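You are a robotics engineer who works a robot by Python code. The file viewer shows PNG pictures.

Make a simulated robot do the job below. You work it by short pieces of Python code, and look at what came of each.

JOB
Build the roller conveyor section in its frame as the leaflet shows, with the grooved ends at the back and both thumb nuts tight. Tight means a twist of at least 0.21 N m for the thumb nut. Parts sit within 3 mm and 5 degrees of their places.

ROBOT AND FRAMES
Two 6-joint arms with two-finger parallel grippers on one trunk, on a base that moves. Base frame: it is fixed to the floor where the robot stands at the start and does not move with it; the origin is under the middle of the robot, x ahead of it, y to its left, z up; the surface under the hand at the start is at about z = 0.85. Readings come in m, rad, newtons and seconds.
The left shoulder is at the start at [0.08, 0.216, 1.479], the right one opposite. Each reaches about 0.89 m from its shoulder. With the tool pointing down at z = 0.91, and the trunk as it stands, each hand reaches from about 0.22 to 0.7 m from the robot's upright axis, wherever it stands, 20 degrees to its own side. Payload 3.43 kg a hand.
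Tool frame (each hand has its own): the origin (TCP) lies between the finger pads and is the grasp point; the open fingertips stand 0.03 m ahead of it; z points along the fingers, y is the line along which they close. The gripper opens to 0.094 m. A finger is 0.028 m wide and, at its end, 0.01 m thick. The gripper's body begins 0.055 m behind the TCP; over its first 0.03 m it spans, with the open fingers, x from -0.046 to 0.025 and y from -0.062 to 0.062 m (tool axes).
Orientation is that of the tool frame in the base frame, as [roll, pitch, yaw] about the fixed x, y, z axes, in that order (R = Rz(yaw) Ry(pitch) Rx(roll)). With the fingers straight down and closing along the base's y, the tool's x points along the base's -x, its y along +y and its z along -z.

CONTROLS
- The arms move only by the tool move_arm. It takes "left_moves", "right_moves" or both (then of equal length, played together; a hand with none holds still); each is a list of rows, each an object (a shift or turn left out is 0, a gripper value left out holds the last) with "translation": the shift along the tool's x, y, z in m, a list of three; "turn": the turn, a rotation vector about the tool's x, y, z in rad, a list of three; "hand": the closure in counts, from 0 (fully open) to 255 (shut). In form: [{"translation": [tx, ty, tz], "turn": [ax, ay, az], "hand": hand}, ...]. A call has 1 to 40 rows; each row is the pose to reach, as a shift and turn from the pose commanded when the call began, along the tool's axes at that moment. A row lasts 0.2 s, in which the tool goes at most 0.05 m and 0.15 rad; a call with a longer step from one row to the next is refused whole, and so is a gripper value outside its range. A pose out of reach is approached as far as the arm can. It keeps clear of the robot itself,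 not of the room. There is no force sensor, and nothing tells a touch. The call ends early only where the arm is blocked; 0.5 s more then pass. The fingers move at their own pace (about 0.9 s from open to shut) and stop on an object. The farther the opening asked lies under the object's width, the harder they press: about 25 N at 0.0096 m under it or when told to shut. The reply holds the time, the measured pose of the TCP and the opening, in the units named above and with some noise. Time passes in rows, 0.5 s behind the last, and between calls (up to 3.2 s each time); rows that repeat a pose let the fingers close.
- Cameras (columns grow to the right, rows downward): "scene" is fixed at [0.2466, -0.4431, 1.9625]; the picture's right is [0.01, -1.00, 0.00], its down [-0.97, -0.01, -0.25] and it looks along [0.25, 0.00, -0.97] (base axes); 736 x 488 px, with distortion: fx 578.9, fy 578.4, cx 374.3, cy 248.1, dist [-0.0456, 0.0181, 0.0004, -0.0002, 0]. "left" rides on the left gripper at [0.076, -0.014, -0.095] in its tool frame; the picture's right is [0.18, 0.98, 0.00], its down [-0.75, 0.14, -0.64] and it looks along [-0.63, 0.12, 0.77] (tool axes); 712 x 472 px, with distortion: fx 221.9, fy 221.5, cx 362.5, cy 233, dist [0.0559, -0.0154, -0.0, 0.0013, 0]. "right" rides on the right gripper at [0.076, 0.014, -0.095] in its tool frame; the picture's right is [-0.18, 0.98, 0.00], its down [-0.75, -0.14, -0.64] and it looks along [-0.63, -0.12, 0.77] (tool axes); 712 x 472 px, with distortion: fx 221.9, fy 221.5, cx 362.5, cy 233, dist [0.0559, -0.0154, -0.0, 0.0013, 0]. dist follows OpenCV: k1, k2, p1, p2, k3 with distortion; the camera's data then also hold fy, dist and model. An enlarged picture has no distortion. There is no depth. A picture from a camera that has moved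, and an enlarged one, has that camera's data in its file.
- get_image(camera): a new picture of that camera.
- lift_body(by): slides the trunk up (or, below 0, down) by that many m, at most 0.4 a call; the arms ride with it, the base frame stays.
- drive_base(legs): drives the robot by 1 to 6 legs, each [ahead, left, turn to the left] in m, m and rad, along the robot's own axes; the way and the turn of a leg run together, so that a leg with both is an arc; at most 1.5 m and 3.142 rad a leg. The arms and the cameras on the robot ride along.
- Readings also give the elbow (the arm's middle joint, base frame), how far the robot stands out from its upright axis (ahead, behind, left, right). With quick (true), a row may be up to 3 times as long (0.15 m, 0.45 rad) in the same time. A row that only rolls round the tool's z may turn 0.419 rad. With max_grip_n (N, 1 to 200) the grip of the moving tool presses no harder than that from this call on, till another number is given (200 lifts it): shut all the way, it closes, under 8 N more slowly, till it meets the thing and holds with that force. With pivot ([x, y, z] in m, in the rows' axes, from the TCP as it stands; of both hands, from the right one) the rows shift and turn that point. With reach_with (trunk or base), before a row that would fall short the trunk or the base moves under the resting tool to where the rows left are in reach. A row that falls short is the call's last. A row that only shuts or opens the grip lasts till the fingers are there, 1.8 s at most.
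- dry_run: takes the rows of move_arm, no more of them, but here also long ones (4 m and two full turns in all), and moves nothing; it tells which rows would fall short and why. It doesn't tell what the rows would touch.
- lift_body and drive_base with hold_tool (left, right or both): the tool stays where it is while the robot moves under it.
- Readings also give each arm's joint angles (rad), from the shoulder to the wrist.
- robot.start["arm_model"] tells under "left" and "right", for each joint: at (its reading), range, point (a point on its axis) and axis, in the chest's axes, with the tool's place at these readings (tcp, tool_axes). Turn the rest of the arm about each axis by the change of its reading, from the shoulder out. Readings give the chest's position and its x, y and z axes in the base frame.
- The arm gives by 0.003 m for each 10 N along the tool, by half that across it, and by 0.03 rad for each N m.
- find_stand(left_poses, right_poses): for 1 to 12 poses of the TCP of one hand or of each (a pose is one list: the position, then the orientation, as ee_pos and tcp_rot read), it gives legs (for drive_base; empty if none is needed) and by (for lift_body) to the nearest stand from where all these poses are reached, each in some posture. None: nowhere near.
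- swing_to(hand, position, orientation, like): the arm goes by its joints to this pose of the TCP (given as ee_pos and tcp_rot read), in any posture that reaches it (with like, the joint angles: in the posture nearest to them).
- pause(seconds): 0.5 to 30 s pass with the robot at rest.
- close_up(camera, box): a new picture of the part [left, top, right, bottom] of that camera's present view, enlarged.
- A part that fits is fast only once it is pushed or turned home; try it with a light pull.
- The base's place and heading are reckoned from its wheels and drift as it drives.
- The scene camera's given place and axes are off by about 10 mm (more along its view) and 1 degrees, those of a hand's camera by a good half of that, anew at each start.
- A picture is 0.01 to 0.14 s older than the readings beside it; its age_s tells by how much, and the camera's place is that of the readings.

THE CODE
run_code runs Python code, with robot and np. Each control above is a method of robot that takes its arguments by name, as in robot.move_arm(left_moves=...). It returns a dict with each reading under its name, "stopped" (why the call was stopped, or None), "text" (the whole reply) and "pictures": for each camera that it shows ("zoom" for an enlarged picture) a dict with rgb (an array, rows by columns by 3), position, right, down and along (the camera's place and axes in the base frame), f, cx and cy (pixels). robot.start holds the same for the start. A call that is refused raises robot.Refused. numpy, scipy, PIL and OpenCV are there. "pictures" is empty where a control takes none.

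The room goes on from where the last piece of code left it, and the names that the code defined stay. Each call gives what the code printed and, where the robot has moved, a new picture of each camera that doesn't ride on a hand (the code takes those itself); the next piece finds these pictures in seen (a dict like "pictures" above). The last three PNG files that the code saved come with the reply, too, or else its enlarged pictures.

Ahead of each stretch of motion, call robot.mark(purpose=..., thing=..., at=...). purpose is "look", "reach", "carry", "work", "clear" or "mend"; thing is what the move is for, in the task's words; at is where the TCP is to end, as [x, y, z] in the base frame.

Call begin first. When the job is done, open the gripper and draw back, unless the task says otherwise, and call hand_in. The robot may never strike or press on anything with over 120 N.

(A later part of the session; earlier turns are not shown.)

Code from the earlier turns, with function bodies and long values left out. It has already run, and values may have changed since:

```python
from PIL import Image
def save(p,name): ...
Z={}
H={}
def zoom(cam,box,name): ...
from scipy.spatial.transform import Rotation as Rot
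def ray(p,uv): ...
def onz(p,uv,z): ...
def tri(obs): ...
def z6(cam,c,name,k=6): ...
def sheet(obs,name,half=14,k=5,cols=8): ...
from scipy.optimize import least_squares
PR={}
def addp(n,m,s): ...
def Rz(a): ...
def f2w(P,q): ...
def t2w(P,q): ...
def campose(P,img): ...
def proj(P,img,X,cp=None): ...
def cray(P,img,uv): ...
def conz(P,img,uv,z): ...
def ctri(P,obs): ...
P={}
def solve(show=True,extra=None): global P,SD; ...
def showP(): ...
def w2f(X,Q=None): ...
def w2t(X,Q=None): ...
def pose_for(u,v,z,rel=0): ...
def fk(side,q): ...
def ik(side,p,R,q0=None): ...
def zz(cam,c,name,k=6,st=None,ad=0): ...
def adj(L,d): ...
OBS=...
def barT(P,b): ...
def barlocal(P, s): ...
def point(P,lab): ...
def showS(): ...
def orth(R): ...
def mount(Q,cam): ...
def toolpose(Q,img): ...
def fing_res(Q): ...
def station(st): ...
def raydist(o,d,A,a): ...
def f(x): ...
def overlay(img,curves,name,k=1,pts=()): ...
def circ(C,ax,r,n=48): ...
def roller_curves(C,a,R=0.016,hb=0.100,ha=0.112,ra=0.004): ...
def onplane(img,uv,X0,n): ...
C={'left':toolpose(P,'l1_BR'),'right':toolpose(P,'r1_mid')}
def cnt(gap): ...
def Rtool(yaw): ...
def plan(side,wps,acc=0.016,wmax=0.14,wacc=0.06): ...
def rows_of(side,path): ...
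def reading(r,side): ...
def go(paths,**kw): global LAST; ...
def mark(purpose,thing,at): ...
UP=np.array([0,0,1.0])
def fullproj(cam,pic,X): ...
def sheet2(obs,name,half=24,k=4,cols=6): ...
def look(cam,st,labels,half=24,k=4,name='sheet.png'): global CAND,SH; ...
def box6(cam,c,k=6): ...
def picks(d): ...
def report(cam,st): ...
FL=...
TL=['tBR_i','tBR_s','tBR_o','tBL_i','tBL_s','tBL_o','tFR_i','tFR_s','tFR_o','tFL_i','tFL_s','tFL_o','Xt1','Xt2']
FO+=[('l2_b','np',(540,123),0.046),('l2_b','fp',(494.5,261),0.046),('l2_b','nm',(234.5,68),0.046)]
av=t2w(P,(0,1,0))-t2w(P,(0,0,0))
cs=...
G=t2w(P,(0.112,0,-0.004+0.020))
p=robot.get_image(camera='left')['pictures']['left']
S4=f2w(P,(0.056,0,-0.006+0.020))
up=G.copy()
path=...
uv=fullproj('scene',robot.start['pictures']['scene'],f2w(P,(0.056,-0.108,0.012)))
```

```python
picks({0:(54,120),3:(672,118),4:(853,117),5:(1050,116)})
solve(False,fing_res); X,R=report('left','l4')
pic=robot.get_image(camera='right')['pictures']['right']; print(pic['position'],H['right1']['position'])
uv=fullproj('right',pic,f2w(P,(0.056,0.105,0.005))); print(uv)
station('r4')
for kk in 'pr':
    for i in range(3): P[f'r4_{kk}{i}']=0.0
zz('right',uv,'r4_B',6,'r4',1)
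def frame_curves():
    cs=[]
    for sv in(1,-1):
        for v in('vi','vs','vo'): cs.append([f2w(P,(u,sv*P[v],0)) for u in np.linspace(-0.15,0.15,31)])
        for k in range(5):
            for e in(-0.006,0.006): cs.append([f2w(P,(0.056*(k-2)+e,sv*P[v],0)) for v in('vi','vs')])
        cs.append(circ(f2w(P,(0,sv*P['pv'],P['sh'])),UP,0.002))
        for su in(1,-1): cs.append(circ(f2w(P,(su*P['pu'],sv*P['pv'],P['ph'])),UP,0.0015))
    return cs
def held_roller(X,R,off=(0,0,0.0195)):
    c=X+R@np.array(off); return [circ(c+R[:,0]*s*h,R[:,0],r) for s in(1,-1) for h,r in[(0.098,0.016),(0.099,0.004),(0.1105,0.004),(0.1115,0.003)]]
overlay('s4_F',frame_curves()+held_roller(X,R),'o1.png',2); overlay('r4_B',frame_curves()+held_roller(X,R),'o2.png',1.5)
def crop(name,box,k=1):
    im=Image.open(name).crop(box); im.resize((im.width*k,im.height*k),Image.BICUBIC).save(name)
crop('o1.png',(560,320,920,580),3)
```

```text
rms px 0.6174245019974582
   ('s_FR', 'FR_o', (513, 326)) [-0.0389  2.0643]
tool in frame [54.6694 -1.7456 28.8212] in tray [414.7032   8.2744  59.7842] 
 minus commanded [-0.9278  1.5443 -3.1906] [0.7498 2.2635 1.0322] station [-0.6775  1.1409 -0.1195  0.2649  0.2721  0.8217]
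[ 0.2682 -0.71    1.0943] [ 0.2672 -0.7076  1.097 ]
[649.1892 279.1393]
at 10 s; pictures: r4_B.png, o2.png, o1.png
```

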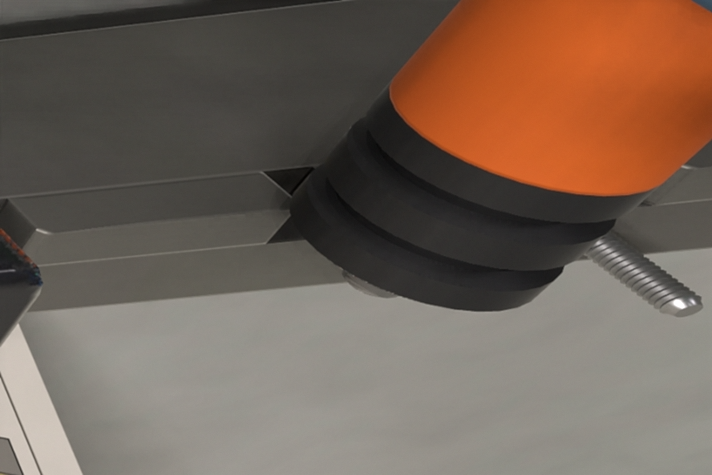

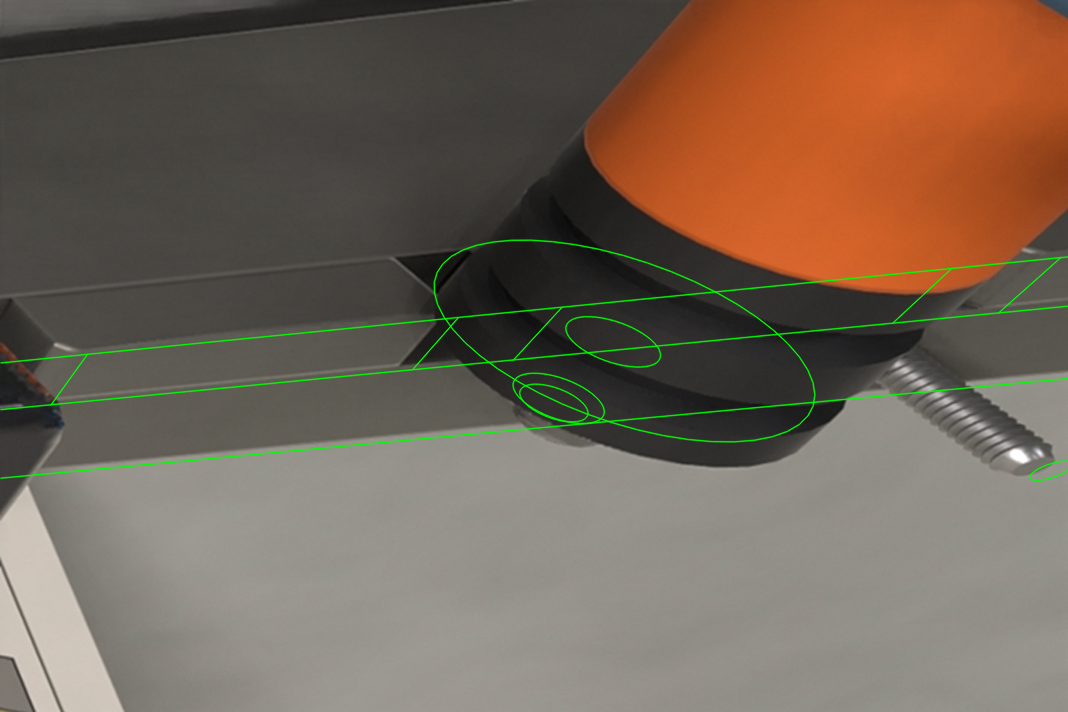

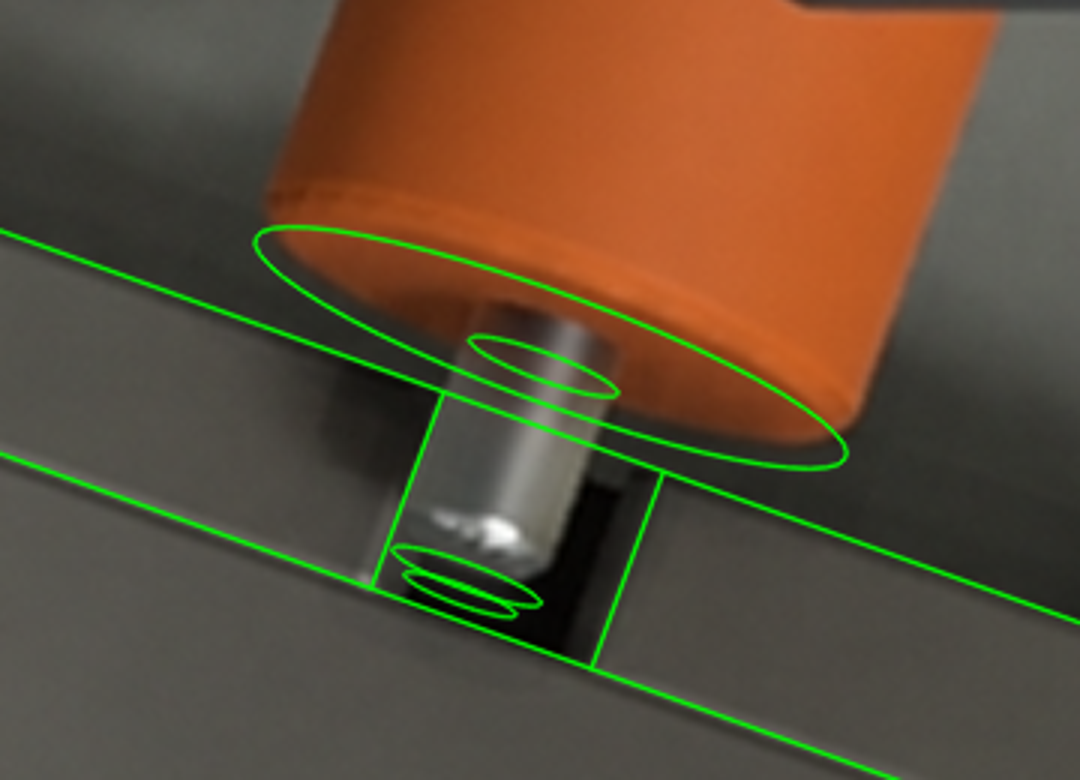

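```python
def station(st):
    for i in range(3): addp(f'{st}_p{i}',0,0.0009); addp(f'{st}_r{i}',0,0.0013)
    for kk in 'pr':
        for i in range(3): P.setdefault(f'{st}_{kk}{i}',0.0)
for s in set(n.split('_')[0] for n in list(PR) if n[1:2].isdigit() and '_' in n): station(s)
look('right','r4',['FR_o','FR_s','FR_i','FR_ob','FR_ib','B_stud','b1_NL','b1_NR','b2_NR','b2_NL','b2_hM','b1_hM','Xp1','Xn2'])
zz('right',(650,210),'r4_w',3,'r4',1)
```

```text
camera-reading tool minus commanded [ 0.9737 -2.2608 -1.4291] [1.3478 1.2967 0.4021]
at 10 s; pictures: sheet.png, r4_w.png
```

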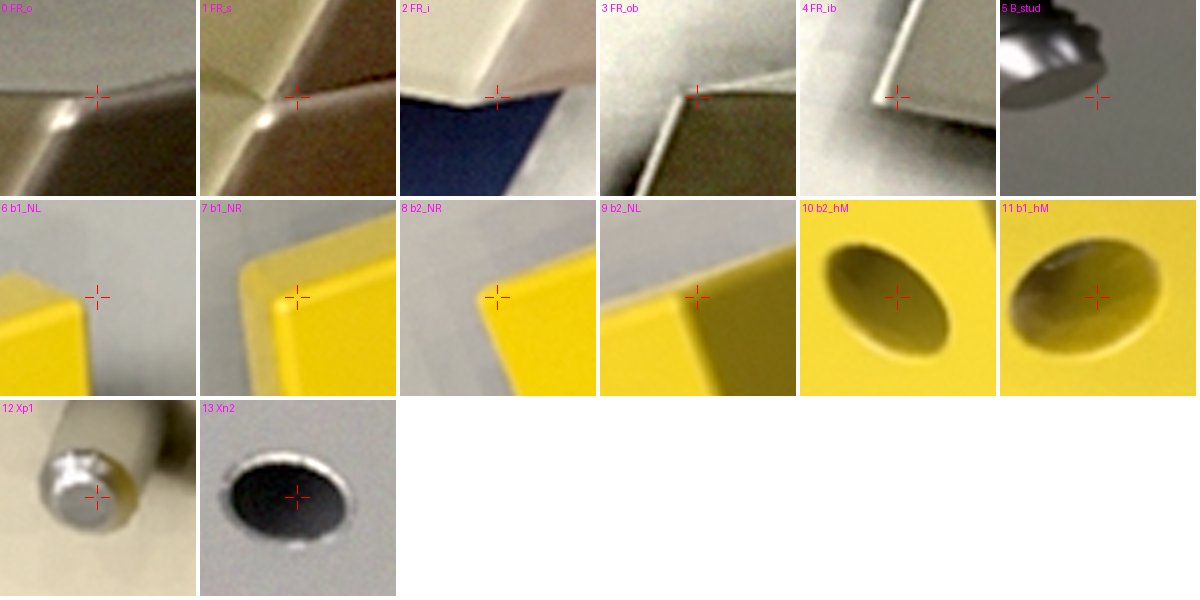

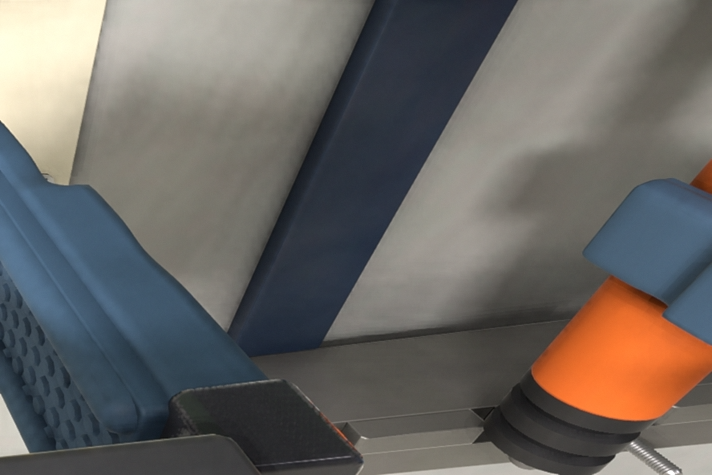

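```python
picks({0:(72,101),1:(268,104),2:(470,106),3:(682,94),4:(873,104),5:(1050,87),6:(82,300),7:(275,298),8:(475,292),9:(677,292),10:(887,300),11:(1085,297),12:(86,503),13:(288,500)})
solve(False,fing_res); report('right','r4')
look('left','l4',['b1_hM','b1_hF','b1_FL','b1_FR','b2_FL','b2_FLb'],half=32,k=3)
overlay('r4_B',frame_curves()+held_roller(*toolpose(P,'l4_BL_ib')),'o2.png',1.5)
```

```text
rms px 0.6116316987951746
   ('s_FR', 'FR_o', (513, 326)) [-0.164   2.3708]
tool in frame [355.8046 -91.0648  89.2393] in tray [716.0036 -80.9026 120.1568] 
 minus commanded [ 1.0914 -1.8926 -1.8655] [1.9459 0.2605 0.8196] station [ 0.1198  0.3657 -0.4458  0.5986 -1.0363  0.4164]
camera-reading tool minus commanded [-1.0174  1.5537 -2.9071] [0.4885 2.1957 0.7541]
at 10 s; pictures: sheet.png, o2.png
```

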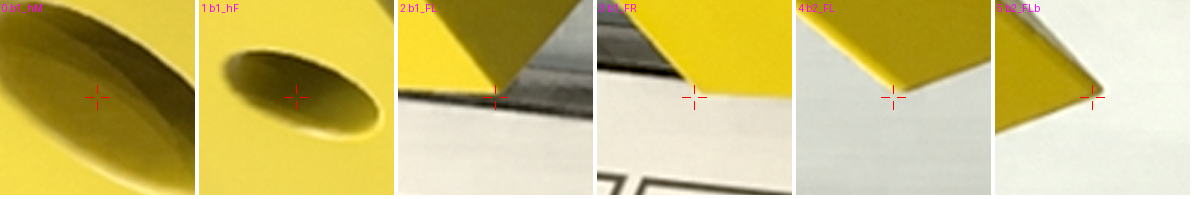

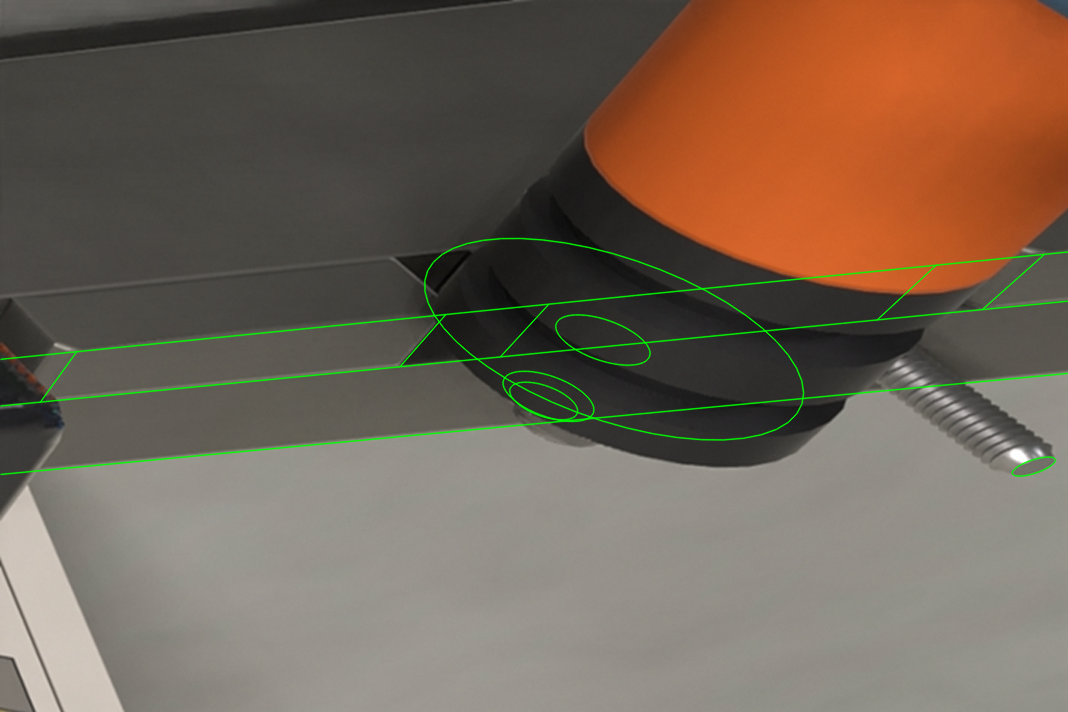

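```python
picks({1:(301,93),2:(498,94),3:(701,93),4:(900,93),5:(1104,90)})
solve(False,fing_res); X4,R4=report('left','l4')
zz('left',(390,100),'l4_a',2.4,'l4',1)
from scipy.ndimage import map_coordinates, gaussian_filter
def snap(img,uv,n,rng=6,sig=1.0):
    a=Z[img].setdefault('_g',None)
    if a is None: a=Z[img]['_g']=np.stack([gaussian_filter(np.sqrt(np.asarray(Z[img]['rgb'],float)[...,c]+4),sig) for c in range(3)],-1)
    t=np.arange(-rng,rng+0.01,0.25); q=np.asarray(uv)[None]+t[:,None]*np.asarray(n)[None]
    if q.min()<1 or q[:,0].max()>a.shape[1]-2 or q[:,1].max()>a.shape[0]-2: return None
    tn=np.array([-n[1],n[0]])
    v=np.mean([np.stack([map_coordinates(a[...,c],[q[:,1]+s*tn[1],q[:,0]+s*tn[0]],order=1,mode='nearest') for c in range(3)],-1) for s in(-1.5,0,1.5)],0)
    g=np.linalg.norm(np.gradient(v,axis=0),axis=1); g=gaussian_filter(g,2); i=g.argmax()
    if i in(0,len(t)-1): return None
    return q[i]
def seg(img,a,b,n=6,rng=5):
    a,b=np.array(a,float),np.array(b,float); d=(b-a)/np.linalg.norm(b-a); nn=np.array([-d[1],d[0]])
    o=[snap(img,a+(b-a)*t,nn,rng) for t in np.linspace(0,1,n)]; return [(img,tuple(x)) for x in o if x is not None]
save(Z['l4_a'],'l4_a.png')
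```

```text
rms px 0.6074407537832354
   ('s_FR', 'FR_o', (513, 326)) [-0.1602  2.3634]
tool in frame [54.5409 -1.9053 29.1857] in tray [414.7303   8.1428  60.1098] 
 minus commanded [-1.0257  1.6243 -2.8216] [0.0547 2.1608 0.683 ] station [-0.7745  1.2219  0.2473 -0.4306  0.1694  0.4731]
at 10 s; pictures: l4_a.png
```

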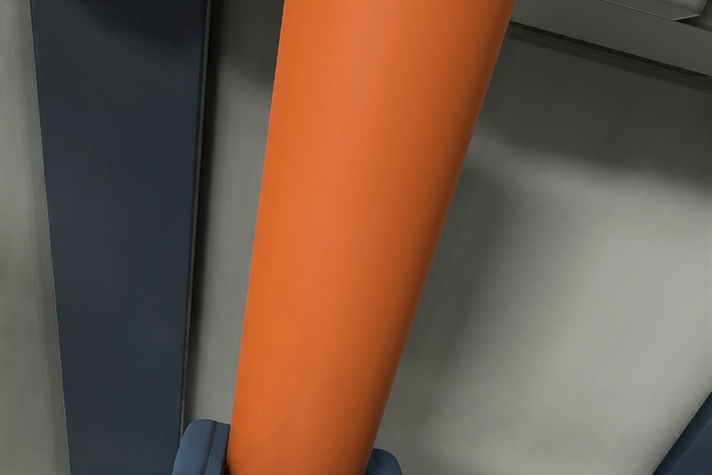

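```python
E=seg('l4_a',(283,8),(232,415),8)+seg('l4_a',(513,8),(375,440),8)+seg('s4_F',(392,10),(329,185),5)+seg('s4_F',(446,170),(427,222),3)
E+=seg('r4_B',(455,8),(396,76),4)+seg('r4_B',(706,146),(662,186),3)+seg('r4_w',(605,280),(536,362),4)+seg('r4_w',(708,378),(668,412),3)
def circdist(img,uv,Cc,a,r,cp=None):
    pts=proj(P,img,circ(Cc,a,r,360),cp); d=np.linalg.norm(pts-uv,axis=1); i=d[:-1].argmin()
    t=pts[i+1]-pts[i-1 if i else -2]; t/=np.linalg.norm(t); n=np.array([-t[1],t[0]])
    return (pts[i]-uv)@n
# end face rim (front, scene), axle tip (front, scene), end rim at the back (right camera)
CI=[('s4_F',(560/2+400/6,320/2+318/6),-0.099,0.015),('s4_F',(560/2+700/6,320/2+428/6),-0.099,0.015),('s4_F',(560/2+480/6,320/2+573/6),-0.1115,0.003)]
CI+=[('r4_B',(x/1.5,y/1.5),0.098,0.016) for x,y in [(465,357),(520,402),(620,448),(720,466),(790,456)]]
def fitroller(E,CI,x0):
    rays=[cray(P,i,uv) for i,uv in E]; cps={c[0]:campose(P,c[0]) for c in CI}
    def f(x):
        A=f2w(P,x[:3]); a=f2w(P,x[:3]+np.array([x[3],1,x[4]]))-A; a/=np.linalg.norm(a)
        r=[(abs(raydist(o,d,A,a))-x[5])*1000 for o,d in rays]
        r+=[circdist(i,np.array(uv),A+a*h,a,rr,cps[i])*np.linalg.norm(A+a*h-cps[i][0])/Z[i]['f']*1000*0.5 for i,uv,h,rr in CI]
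        return np.array(r)
    s=least_squares(f,x0,x_scale=0.001); return s
s=fitroller(E,CI,[0.056,0,0.01,0,0,0.016]); print(s.x*1000); print(s.fun)
```

```text
[54.5771 -0.4543 12.1684 -0.4157 -2.0312 15.9761]
[-0.0128 -0.0169 -0.061  -0.0684 -0.0766 -0.0387 -0.0461 -0.0545  0.1178  0.1811  0.0968  0.1255  0.0703  0.0543  0.0359  0.0145 -0.1858 -0.1842 -0.1826
 -0.1811 -0.1795 -0.0198 -0.028   0.1159  0.0994  0.0644  0.0601  0.0879  0.0028 -0.0291 -0.0055  0.0248  0.0655  0.1091  0.0891  0.0281 -0.0727 -0.0868
 -0.0143  0.0074 -0.3415 -0.0935  0.1537  0.1878  0.2444]
at 10 s; pictures: none, as the robot has not moved
```

```python
def fvec(q): return f2w(P,q)-f2w(P,(0,0,0))
def tvec(q): return t2w(P,q)-t2w(P,(0,0,0))
def lower(side,du,dv,dw,dyaw=0,first=0.3):
    p,R=C[side]; R2=Rz(dyaw)@R
    return plan(side,[dict(p=p+fvec((du,dv,dw*first)),R=R2,r=0.002,v=0.006),dict(p=p+fvec((du,dv,dw)),v=0.006)])
path=lower('left',0.0014,0.00045,-0.0185,first=0.25)
mark('carry','orange roller',path[-1][0])
r=go({'left':path})
SC=robot.start['pictures']['scene']
def sz(q,name): return zz('scene',fullproj('scene',SC,f2w(P,q)),name,6,'s0',1)
sz((0.056,-0.108,0),'s5_F')
def seat_curves(u,v=0,w=-0.006): return held_roller(f2w(P,(u,v,w)),Rtool(P['fa']),(0,0,0))
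overlay('s5_F',frame_curves()+seat_curves(0.056),'o1.png',2); crop('o1.png',(560,340,920,600),3)
zz('right',(649,270),'r5_B',6,'r4',1); overlay('r5_B',frame_curves()+seat_curves(0.056),'o2.png',1.5)
```

```text
left rows 4 t 10.9 stopped None pos [ 0.5246 -0.5013  0.9216] err mm [ 0.385  -0.3344 -1.4115] rot mrad [-1.4929  0.5547  0.3108] gap 0.0312 q [-0.698, 0.403, 0.0, 1.182, 0.002, -1.581, 0.698] chest z 1.4784
at 11 s; pictures: scene, o1.png, r5_B.png, o2.png
```

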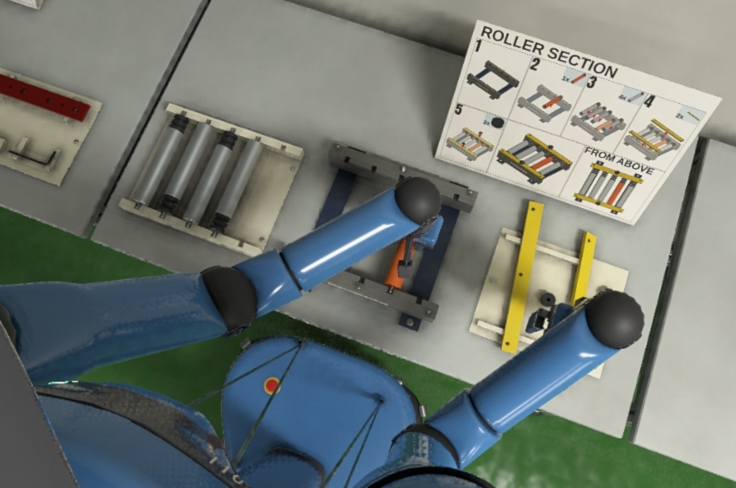

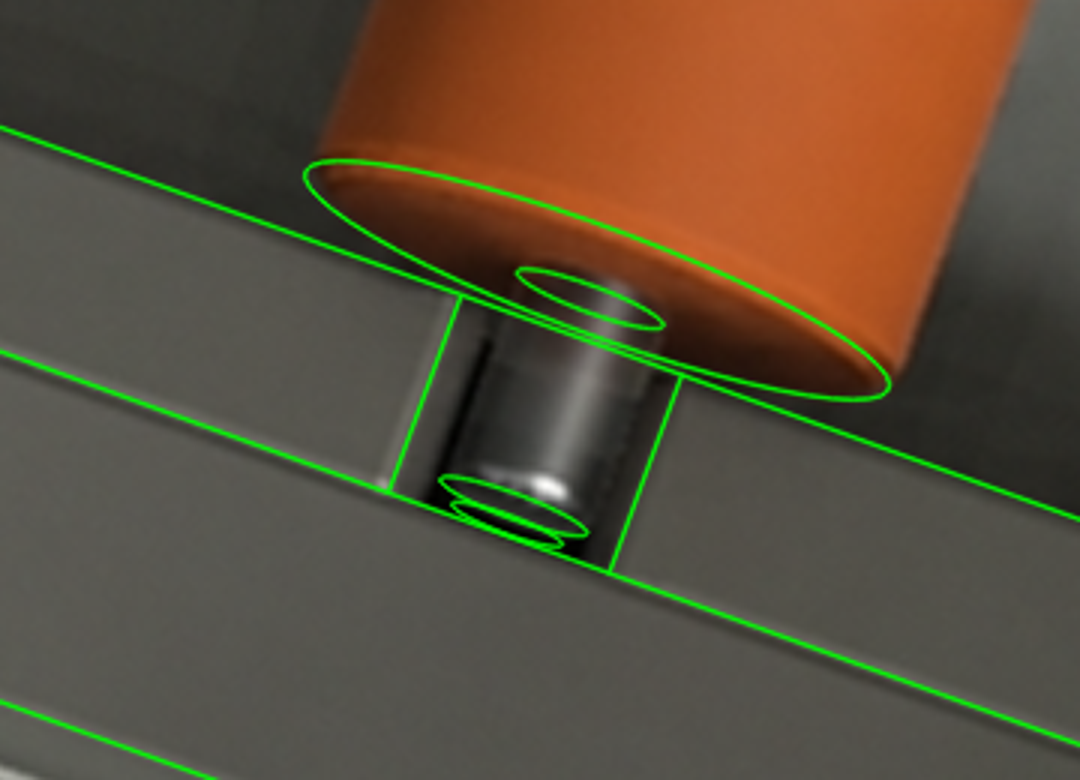

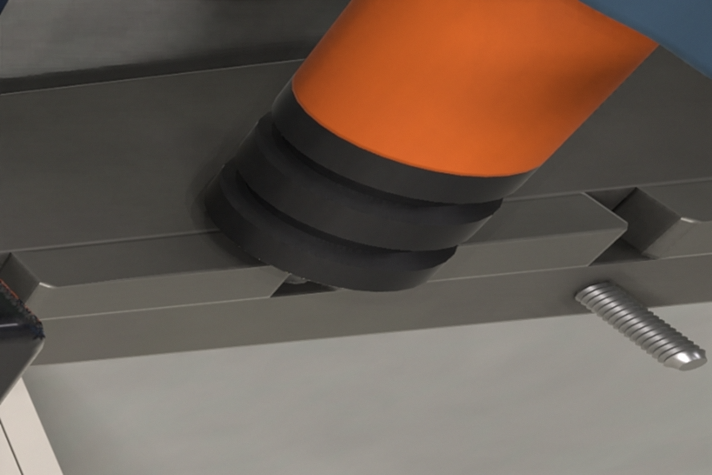

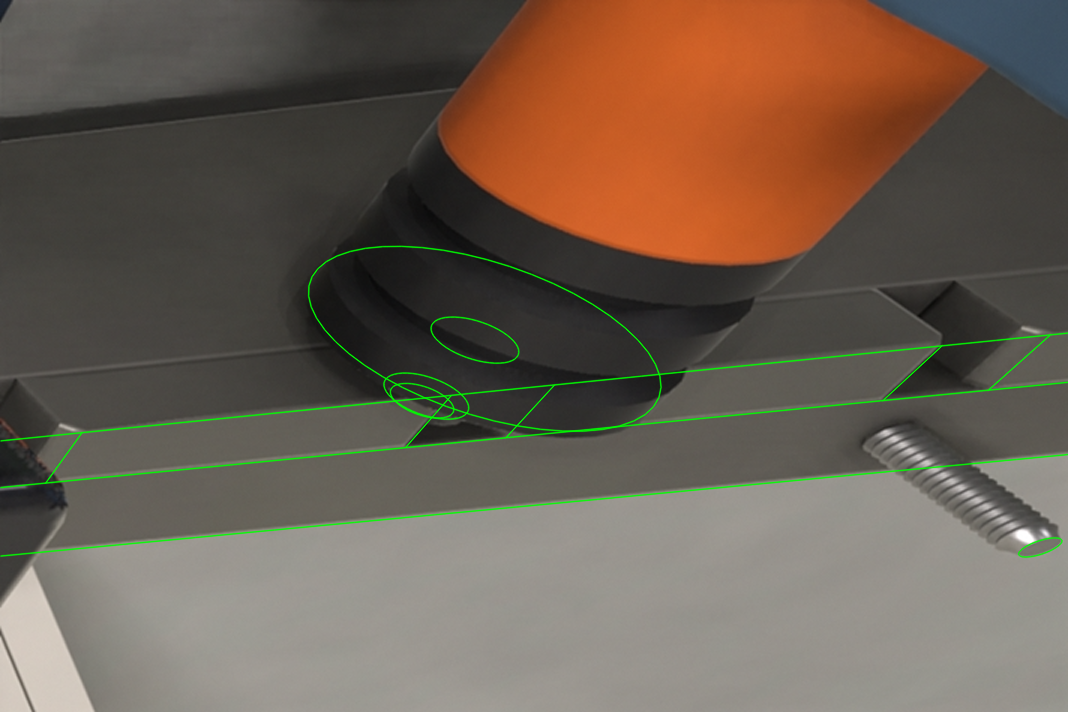

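```python
OPEN=cnt(0.043)
def release(side,h=OPEN):
    p,R=C[side]; return [(p,R,h)]
def fetch_path(k,turn=0.0,dv=0.001):
    p,R=C['left']; G=t2w(P,(0.056*(k-2),dv,-0.004+0.023))
    up=p.copy(); up[2]=P['fz']+0.07; ab=G.copy(); ab[2]=P['fz']+0.066
    w=[dict(p=up,r=0.04,rin=0.022,v=0.03,hand=OPEN),dict(p=ab,r=0.05,rout=0.04,turn=turn,R=Rtool(P['ta'])),dict(p=G+UP*0.02,v=0.03),dict(p=G,v=0.015)]
    return G,plan('left',w)
mark('clear','orange roller',C['left'][0]+UP*0.045)
go({'left':release('left')})
G,path=fetch_path(3)
print(np.array([w2f(p[0]) for p in path]))
mark('reach','grey roller',G)
r=go({'left':path+[(G,path[-1][1],255)]})
look('left','l6',['Xt2','Xt1','tBL_i','tBL_s','tBL_o','BL_ib','tFR_i','tFL_i'],half=48,k=2)
save(H['l6'],'left6.png')
```

```text
left rows 1 t 11.8 stopped None pos [ 0.5246 -0.5005  0.9197] err mm [ 0.385   0.4656 -3.3115] rot mrad [-1.4935  0.5532  2.3108] gap 0.0425 q [-0.698, 0.403, 0.0, 1.175, 0.002, -1.578, 0.698] chest z 1.4783
[[ 0.0571  0.0001  0.0211]
 [ 0.0571  0.0001  0.0438]
 [ 0.0428 -0.0003  0.0663]
 [ 0.0077 -0.0012  0.0695]
 [-0.0369 -0.0023  0.069 ]
 [-0.0817 -0.0034  0.0685]
 [-0.1264 -0.0045  0.068 ]
 [-0.1712 -0.0056  0.0675]
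 [-0.216  -0.0067  0.067 ]
 [-0.2598 -0.0078  0.0664]
 [-0.2915 -0.0086  0.059 ]
 [-0.3042 -0.0089  0.0346]
 [-0.3042 -0.0089  0.0104]
 [-0.3042 -0.0089 -0.0044]
 [-0.3042 -0.0089 -0.0119]]
left rows 16 t 15.8 stopped None pos [ 0.6406 -0.1589  0.8957] err mm [-1.2013  0.3199 -1.88  ] rot mrad [2.5398 2.2553 0.0339] gap 0.0316 q [0.113, 0.045, 0.0, 1.585, -0.002, -1.63, -0.115] chest z 1.4783
camera-reading tool minus commanded [-1.1271  0.1315 -3.0506] [1.7798 0.617  2.0527]
at 16 s; pictures: scene, sheet.png, left6.png
```

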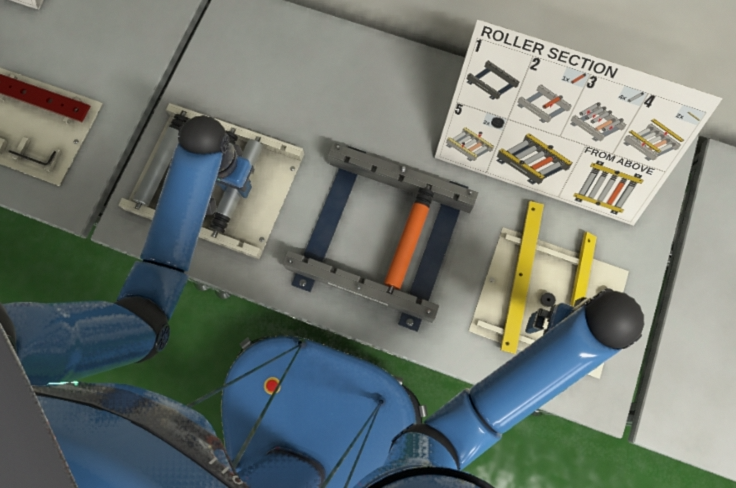

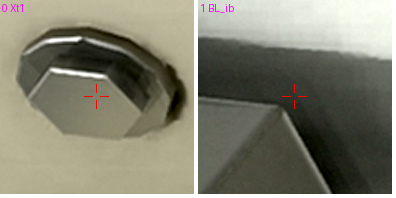

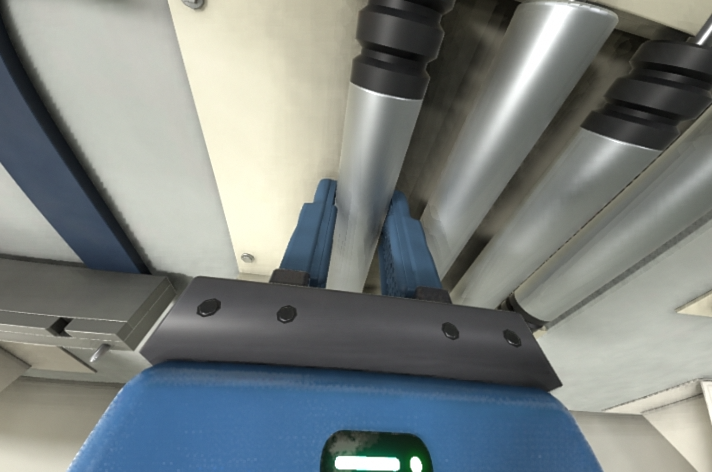

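```python
def carry_path(u,turn=0.0,hover=0.026,dv=0.001,du=0.001):
    p,R=C['left']; S=f2w(P,(u+du,dv,-0.006+0.023)); hz=0.076 if turn else 0.068
    up=p.copy(); up[2]=P['fz']+hz; ab=S.copy(); ab[2]=P['fz']+hz
    w=[dict(p=up,r=0.03,rin=0.03 if turn else 0.04,rout=0.03 if turn else 0.05,v=0.035),dict(p=ab,r=0.03,rin=0.02 if turn else 0.04,rout=0.015,turn=turn,R=Rtool(P['fa']+turn)),dict(p=S+UP*hover,v=0.02)]
    return S,plan('left',w)
S,path=carry_path(0.112,-np.pi,dv=0.0015)
print(np.array([np.r_[w2f(p[0]),Rot.from_matrix(p[1]@Rtool(P['fa']).T).as_rotvec()[2]] for p in path]))
t=robot.dry_run(left_moves=rows_of('left',path))['text']; print(t)
if t.startswith('every row'):
    mark('carry','grey roller',S)
    r=go({'left':path})
    look('left','l7',FL+TL+['b1_hN','b1_NL','b1_NR','b1_hM','Xn1'],half=32,k=3)
    save(H['l7'],'left7.png'); sz((0.112,-0.108,0.02),'s7_F')
```

```text
[[-0.3042 -0.0089 -0.004  -0.0004]
 [-0.3042 -0.0089  0.0198 -0.0004]
 [-0.3035 -0.0089  0.0544 -0.0004]
 [-0.2881 -0.0085  0.0738 -0.0443]
 [-0.2789 -0.0083  0.0758 -0.1835]
 [-0.2614 -0.0078  0.076  -0.3225]
 [-0.2429 -0.0074  0.076  -0.462 ]
 [-0.2244 -0.0069  0.076  -0.6015]
 [-0.2058 -0.0065  0.076  -0.741 ]
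 [-0.1873 -0.006   0.076  -0.8805]
 [-0.1688 -0.0055  0.076  -1.02  ]
 [-0.1502 -0.0051  0.076  -1.1595]
 [-0.1317 -0.0046  0.076  -1.299 ]
 [-0.1132 -0.0041  0.076  -1.4385]
 [-0.0947 -0.0037  0.076  -1.578 ]
 [-0.0761 -0.0032  0.076  -1.7175]
 [-0.0576 -0.0028  0.076  -1.857 ]
 [-0.0391 -0.0023  0.076  -1.9965]
 [-0.0206 -0.0018  0.076  -2.136 ]
 [-0.002  -0.0014  0.076  -2.2755]
 [ 0.0165 -0.0009  0.076  -2.415 ]
 [ 0.035  -0.0004  0.076  -2.5545]
 [ 0.0536  0.      0.076  -2.694 ]
 [ 0.0721  0.0005  0.076  -2.8335]
 [ 0.0906  0.0009  0.076  -2.9728]
 [ 0.1001  0.0012  0.0754 -3.0991]
 [ 0.1104  0.0014  0.0698 -3.1416]
 [ 0.113   0.0015  0.0509 -3.1416]
 [ 0.113   0.0015  0.043  -3.1416]]
every row is in reach
left rows 29 t 22.0 stopped None pos [ 0.5069 -0.5538  0.9491] err mm [ 0.84    0.0488 -3.4041] rot mrad [ 3.6072 -3.4757  0.2351] gap 0.0316 q [-0.78, 0.531, 0.0, 1.061, -0.003, -1.593, -2.365] chest z 1.4783
camera-reading tool minus commanded [ 0.2167  0.042  -2.5245] [ 2.5325 -2.0328  0.4068]
at 22 s; pictures: scene, sheet.png, left7.png, s7_F.png
```

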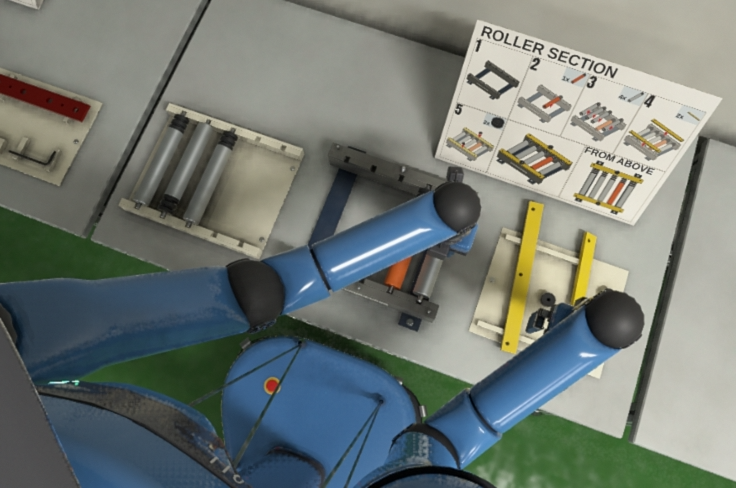

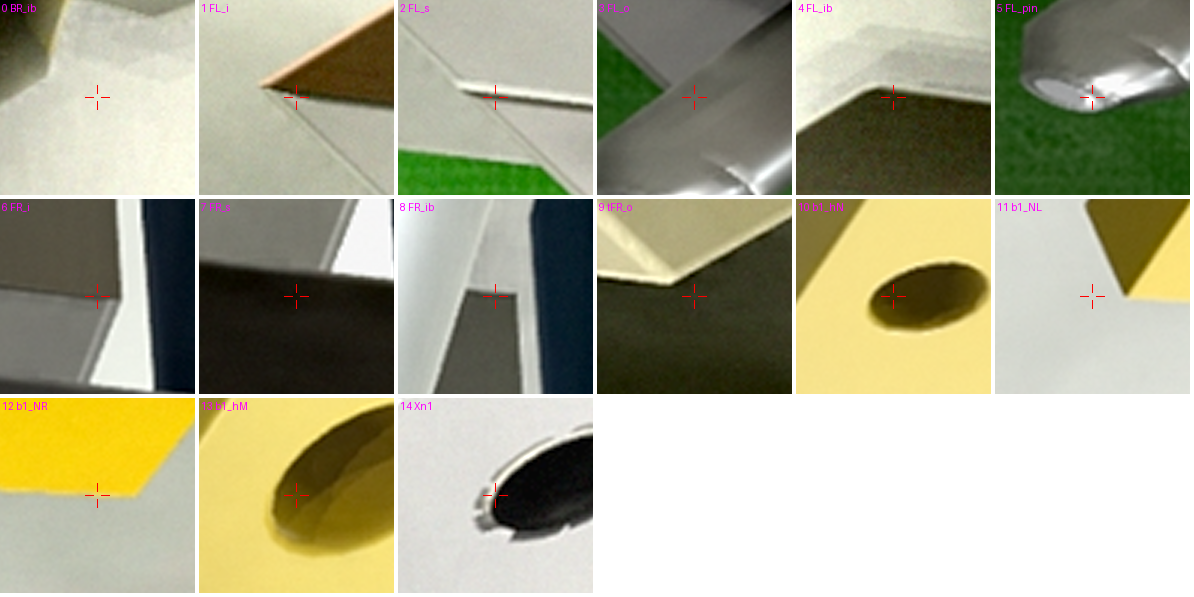

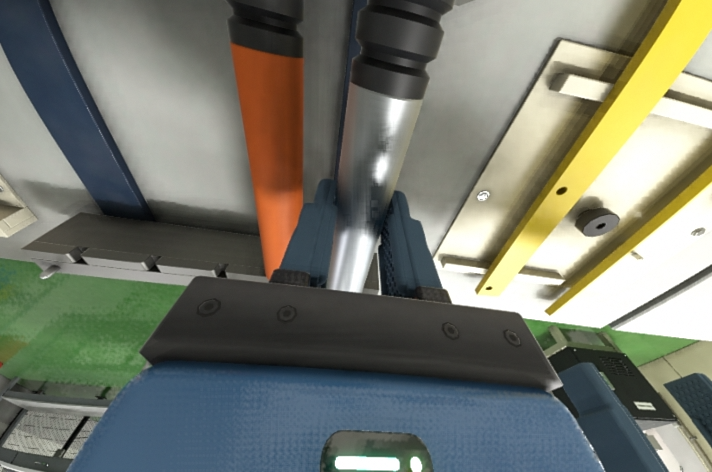

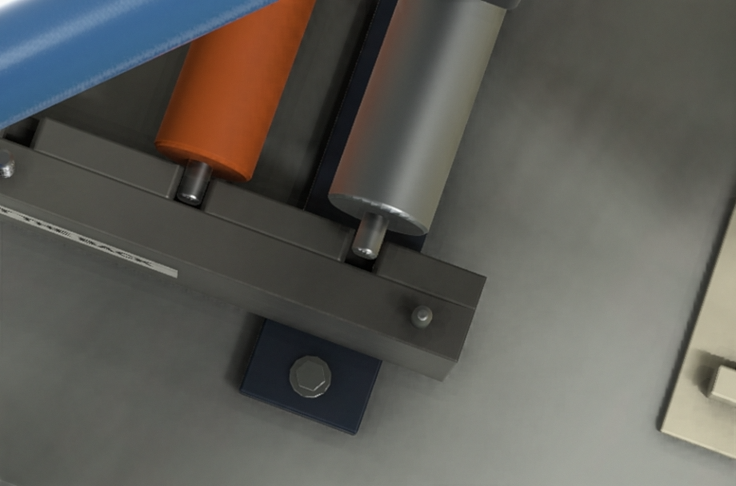

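```python
picks({0:(48,76),1:(259,87),2:(463,89),4:(875,87),5:(1060,93),6:(121,299),8:(516,294),9:(671,286),10:(928,297),11:(1126,297),12:(136,497)})
solve(False,fing_res); showP(); X7,R7=report('left','l7')
zz('left',(390,100),'l7_a',2.4,'l7',1)
pic=robot.get_image(camera='right')['pictures']['right']; save(pic,'right7.png')
overlay('s7_F',frame_curves()+held_roller(X7,R7,(0,0,0.020)),'o1.png',2); crop('o1.png',(560,320,920,580),3)
```

```text
rms px 1.3093854049507665
   ('s_FR', 'FR_o', (513, 326)) [-0.4713  2.4125]
   ('l1_BR', 'BR_s', (124, 206)) [-1.2365 -2.0966]
   ('s_b_near', 'b1_NL', (156, 172)) [-0.1594 -2.0013]
   ('l7_BR_ib', 'BR_ib', (np.float64(340.79285939678783), np.float64(60.48691221070044))) [20.0131 -1.5413]
   ('l7_FR_i', 'FR_i', (np.float64(364.2224592484964), np.float64(241.73628516110216))) [-1.8494 -2.2811]
   ('l7_FR_ib', 'FR_ib', (np.float64(363.1252364891536), np.float64(236.7816491729316))) [-2.3264 -0.2187]
   ('l7_tFR_o', 'tFR_o', (np.float64(51.937119469592595), np.float64(233.83804958426612))) [0.1476 2.0655]
scene_p0=0.4(1.5), scene_r0=-12.0(1.2), scene_p1=-2.8(1.5), scene_r1=-8.9(1.1), scene_p2=2.5(1.1), scene_r2=7.7(1.3), left_p0=2.1(0.2), left_r0=1.0(1.5), left_p1=-1.5(0.5), left_r1=-2.7(1.0), left_p2=0.1(0.8), left_r2=-2.4(0.9), right_p0=-5.9(0.2), right_r0=4.5(1.1), right_p1=-1.1(0.5), right_r1=-3.4(1.3), right_p2=-0.0(0.8), right_r2=-5.6(1.1), fx=544.5(0.5), fy=-447.6(0.4), fz=908.8(0.9), fa=-357.0(1.1), L=149.9(0.1), vi=101.8(0.1), vs=112.8(0.1), vo=129.8(0.1), pu=135.1(0.1), pv=121.5(0.1), ph=12.0(0.1), sh=17.9(0.2), H=52.0(0.1), tx=661.1(0.7), ty=-106.6(0.5), tz=877.6(1.0), ta=-357.2(1.2), tL=150.1(0.2), tvi=102.1(0.1), tvs=112.8(0.1), tvo=118.8(0.1), dr0=-1.7(0.9), dr1=-2.5(0.8), dr2=-5.7(1.1), bL=149.5(0.1), bo=8.9(0.1), bi=18.6(0.1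), bt=7.6(0.1), bh=134.8(0.1), gw=13.7(0.1), gd=0.6(0.2), gz=29.4(0.7)
tool in frame [112.3975   0.2564  41.239 ] in tray [472.6204  10.3362  72.3892] 
 minus commanded [-0.5531  0.8371 -2.5053] [ 0.4672 -7.7653 -0.4456] station [-0.764   0.7892  0.0444 -2.0633 -5.7319 -0.8617]
at 22 s; pictures: l7_a.png, right7.png, o1.png
```

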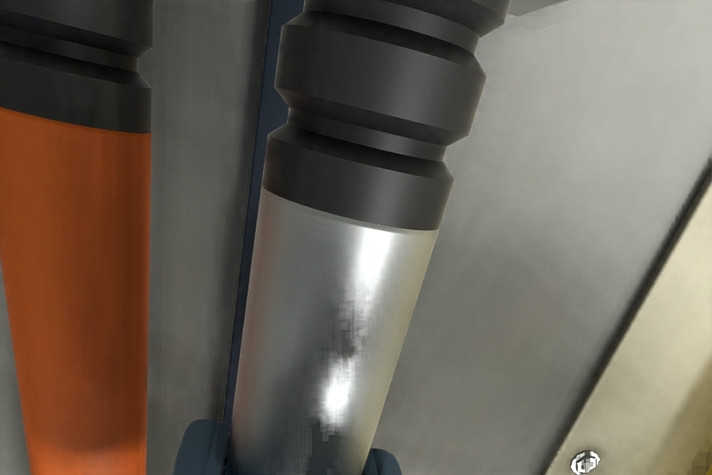

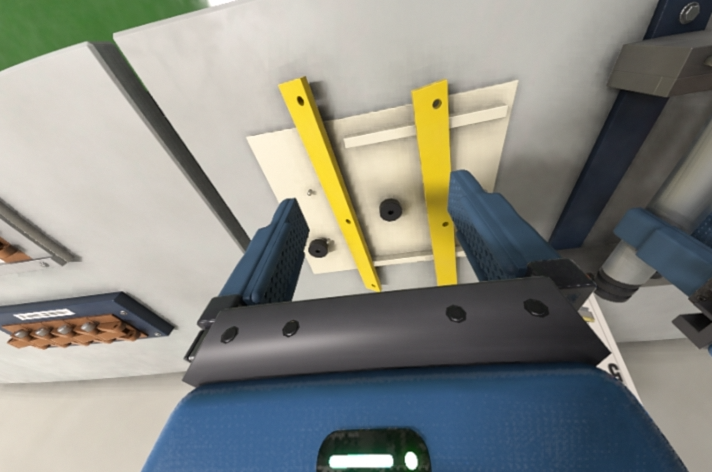

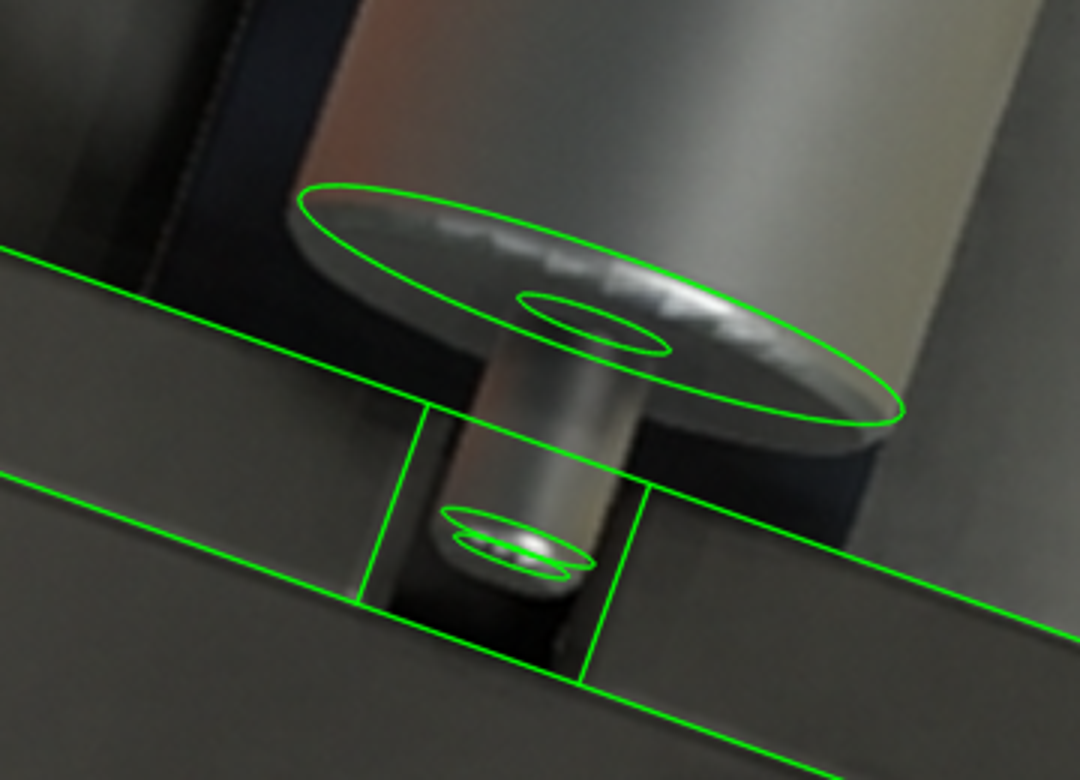

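```python
OBS[:]=[o for o in OBS if o[0]!='l7_BR_ib']
solve(False,fing_res); showP(); showS(); X7,R7=report('left','l7')
look('right','r7',['FR_o','FR_s','FR_i','FR_ob','FR_ib','b1_NL','b1_NR','b2_NR','b2_hM','b1_hM','Xp1','Xn2'])
zz('right',(635,250),'r7_B',4,'r7',1)
```

```text
rms px 0.5993983878178754
   ('s_FR', 'FR_o', (513, 326)) [-0.1915  2.3657]
scene_p0=-1.4(1.5), scene_r0=-8.9(1.2), scene_p1=0.1(1.5), scene_r1=-7.3(1.1), scene_p2=2.1(1.1), scene_r2=8.2(1.3), left_p0=2.1(0.2), left_r0=-3.1(1.3), left_p1=-2.1(0.5), left_r1=-3.0(1.0), left_p2=-0.1(0.8), left_r2=-3.2(0.9), right_p0=-5.9(0.2), right_r0=3.4(1.1), right_p1=-1.3(0.5), right_r1=-3.5(1.2), right_p2=-0.1(0.8), right_r2=-5.3(1.0), fx=544.6(0.5), fy=-447.7(0.4), fz=909.1(0.9), fa=-356.4(1.1), L=149.9(0.1), vi=102.1(0.1), vs=113.0(0.1), vo=130.0(0.1), pu=135.1(0.1), pv=121.6(0.1), ph=12.0(0.1), sh=17.9(0.2), H=52.0(0.1), tx=661.0(0.7), ty=-106.7(0.5), tz=878.0(0.9), ta=-356.7(1.2), tL=150.1(0.2), tvi=102.2(0.1), tvs=113.0(0.1), tvo=119.1(0.1), dr0=-2.1(0.8), dr1=-2.7(0.8), dr2=-4.7(1.1), bL=149.8(0.1), bo=8.8(0.1), bi=18.6(0.1), bt=7.6(0.1), bh=135.0(0.1), gw=13.7(0.1), gd=0.6(0.2), gz=29.4(0.7)
l0 [ 0.3654  0.3008  0.4612 -0.0448  0.0941 -0.1086]
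l1 [ 0.4845 -0.6142  1.0983  1.199  -0.9568 -0.4682]
l2 [ 0.4451 -0.6668  1.3588 -0.601  -0.1882  0.2988]
l3 [ 0. -0. -0. -0.  0.  0.]
l4 [-0.6716  1.034   0.4673 -0.3182 -0.0249  0.5509]
l6 [ 0.  0.  0.  0.  0. -0.]
l7 [-0.6157  0.9393 -1.0373  0.3956 -0.6397 -0.4329]
r0 [-0.473  -0.4486 -0.335  -1.2378  0.6281  0.0361]
r1 [ 0.1553 -0.6106 -1.845  -0.1813  0.1795  0.0896]
r4 [ 0.2779  0.1455 -0.3592  0.7159 -0.8073  0.4661]
tool in frame [112.1071   0.1863  39.8548] in tray [472.307   10.2527  70.9225] 
 minus commanded [-0.3988  0.9823 -3.5631] [ 2.9275 -2.6731 -0.0257] station [-0.6157  0.9393 -1.0373  0.3956 -0.6397 -0.4329]
camera-reading tool minus commanded [ 0.8791 -2.264  -1.424 ] [1.3281 1.2317 0.3824]
at 22 s; pictures: sheet.png, r7_B.png
```

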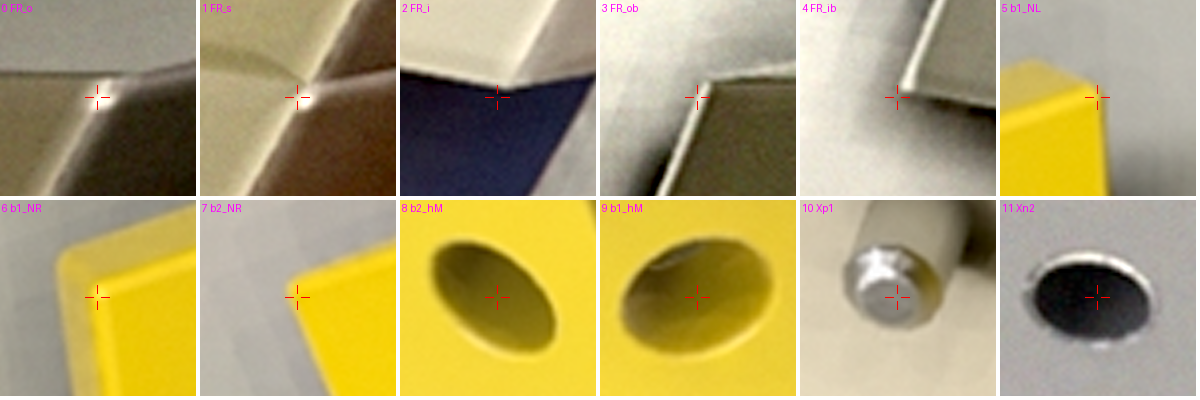

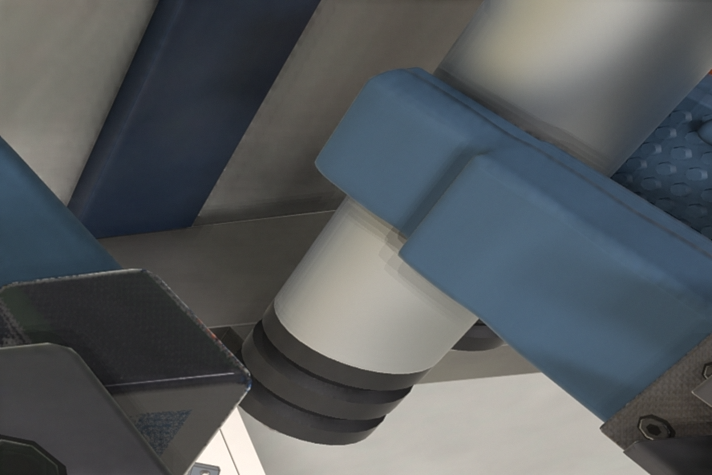

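```python
picks({0:(108,82),1:(308,86),2:(508,90),3:(707,82),4:(901,93),5:(1100,88),6:(93,283),7:(286,284),8:(493,296),9:(697,296),10:(891,298),11:(1092,300)})
solve(False,fing_res)
E=seg('l7_a',(260,200),(232,415),8)+seg('l7_a',(436,240),(375,440),8)+seg('s7_F',(392,10),(331,185),5)+seg('s7_F',(503,20),(431,218),5)
E+=seg('r7_B',(342,202),(277,295),4)+seg('r7_B',(474,324),(432,366),4)+seg('r7_B',(705,75),(617,170),4)+seg('r7_B',(480,5),(440,62),3)
def o1pt(x,y,x0=560,y0=320): return ((x0+(x+0.5)/3)/2-0.5,(y0+(y+0.5)/3)/2-0.5)
CI=[('s7_F',o1pt(400,325),-0.099,0.015),('s7_F',o1pt(740,442),-0.099,0.015),('s7_F',o1pt(495,585),-0.1115,0.003)]
CI+=[('r7_B',uv,0.098,0.016) for uv in [(262,423),(300,439),(340,445)]]
s=fitroller(E,CI,[0.112,0,0.02,0,0,0.016]); print(s.x*1000); print(s.fun)
X7,R7=report('left','l7')
A=f2w(P,s.x[:3]); a=fvec((s.x[3],1,s.x[4])); a/=np.linalg.norm(a); print('in hand',(A-X7)@R7*1000,a@R7*1000)
# where the black collar begins, for later rollers
for uv in [(300,203),(350,222),(400,231)]:
    q=snap('l7_a',uv,(0.25,-0.97),8); h=least_squares(lambda h:[circdist('l7_a',q,A+a*h[0],a,0.016)],[0.07]).x; print(q,h)
```

```text
rms px 0.5944170542782046
   ('s_FR', 'FR_o', (513, 326)) [-0.1885  2.4259]
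[112.0948  -0.9871  20.3939   1.5247  -1.3519  16.0324]
[ 0.0229 -0.0022  0.0172  0.0379  0.0108  0.0327  0.0033  0.0267  0.0276  0.0327 -0.0086 -0.0044  0.0002  0.005   0.0102  0.0158  0.0702 -0.0017  0.078
  0.0819  0.0106  0.0378  0.0315  0.1005  0.0191  0.0877 -0.0331 -0.0572 -0.0828 -0.0588 -0.0177 -0.0075 -0.0408 -0.2088 -0.0022 -0.051  -0.0313 -0.0471
  0.013  -0.0343 -0.0839  0.0975 -0.0184  0.0512  0.0783 -0.0143  0.0655]
tool in frame [112.1169   0.182   39.8707] in tray [472.3136  10.2459  70.9337] 
 minus commanded [-0.4497  0.9737 -3.5253] [ 2.9277 -2.6551 -0.0954] station [-0.6668  0.9304 -0.9996  0.3958 -0.6217 -0.5026]
in hand [-1.1977  0.0492 19.475 ] [999.9947   1.6537   2.8131]
[299.8125 203.7275] [0.0662]
[351.   218.12] [0.0662]
[400.8125 227.8475] [0.0661]
at 22 s; pictures: none, as the robot has not moved
```

```python
def lower(side,du,dv,dw,dyaw=0,first=0.3,v1=0.012,v2=0.006):
    p,R=C[side]; R2=Rz(dyaw)@R
    return plan(side,[dict(p=p+fvec((du,dv,dw*first)),R=R2,r=0.002,v=v1),dict(p=p+fvec((du,dv,dw)),v=v2)])
path=lower('left',-0.0001,0.001,-0.0267,0.0015,first=0.45)
mark('carry','grey roller',path[-1][0])
r=go({'left':path})
sz((0.112,-0.108,0),'s8_F')
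overlay('s8_F',frame_curves()+seat_curves(0.112),'o1.png',2); crop('o1.png',(560,340,920,600),3)
zz('right',(625,265),'r8_B',6,'r7',1); overlay('r8_B',frame_curves()+seat_curves(0.112),'o2.png',1.5)
```

```text
left rows 5 t 23.4 stopped None pos [ 0.5062 -0.5528  0.9228] err mm [-0.8321  1.304  -3.0041] rot mrad [ 2.4307 -0.9021 -1.2695] gap 0.0316 q [-0.777, 0.546, 0.0, 0.953, -0.003, -1.501, -2.365] chest z 1.4784
at 23 s; pictures: scene, o1.png, r8_B.png, o2.png
```

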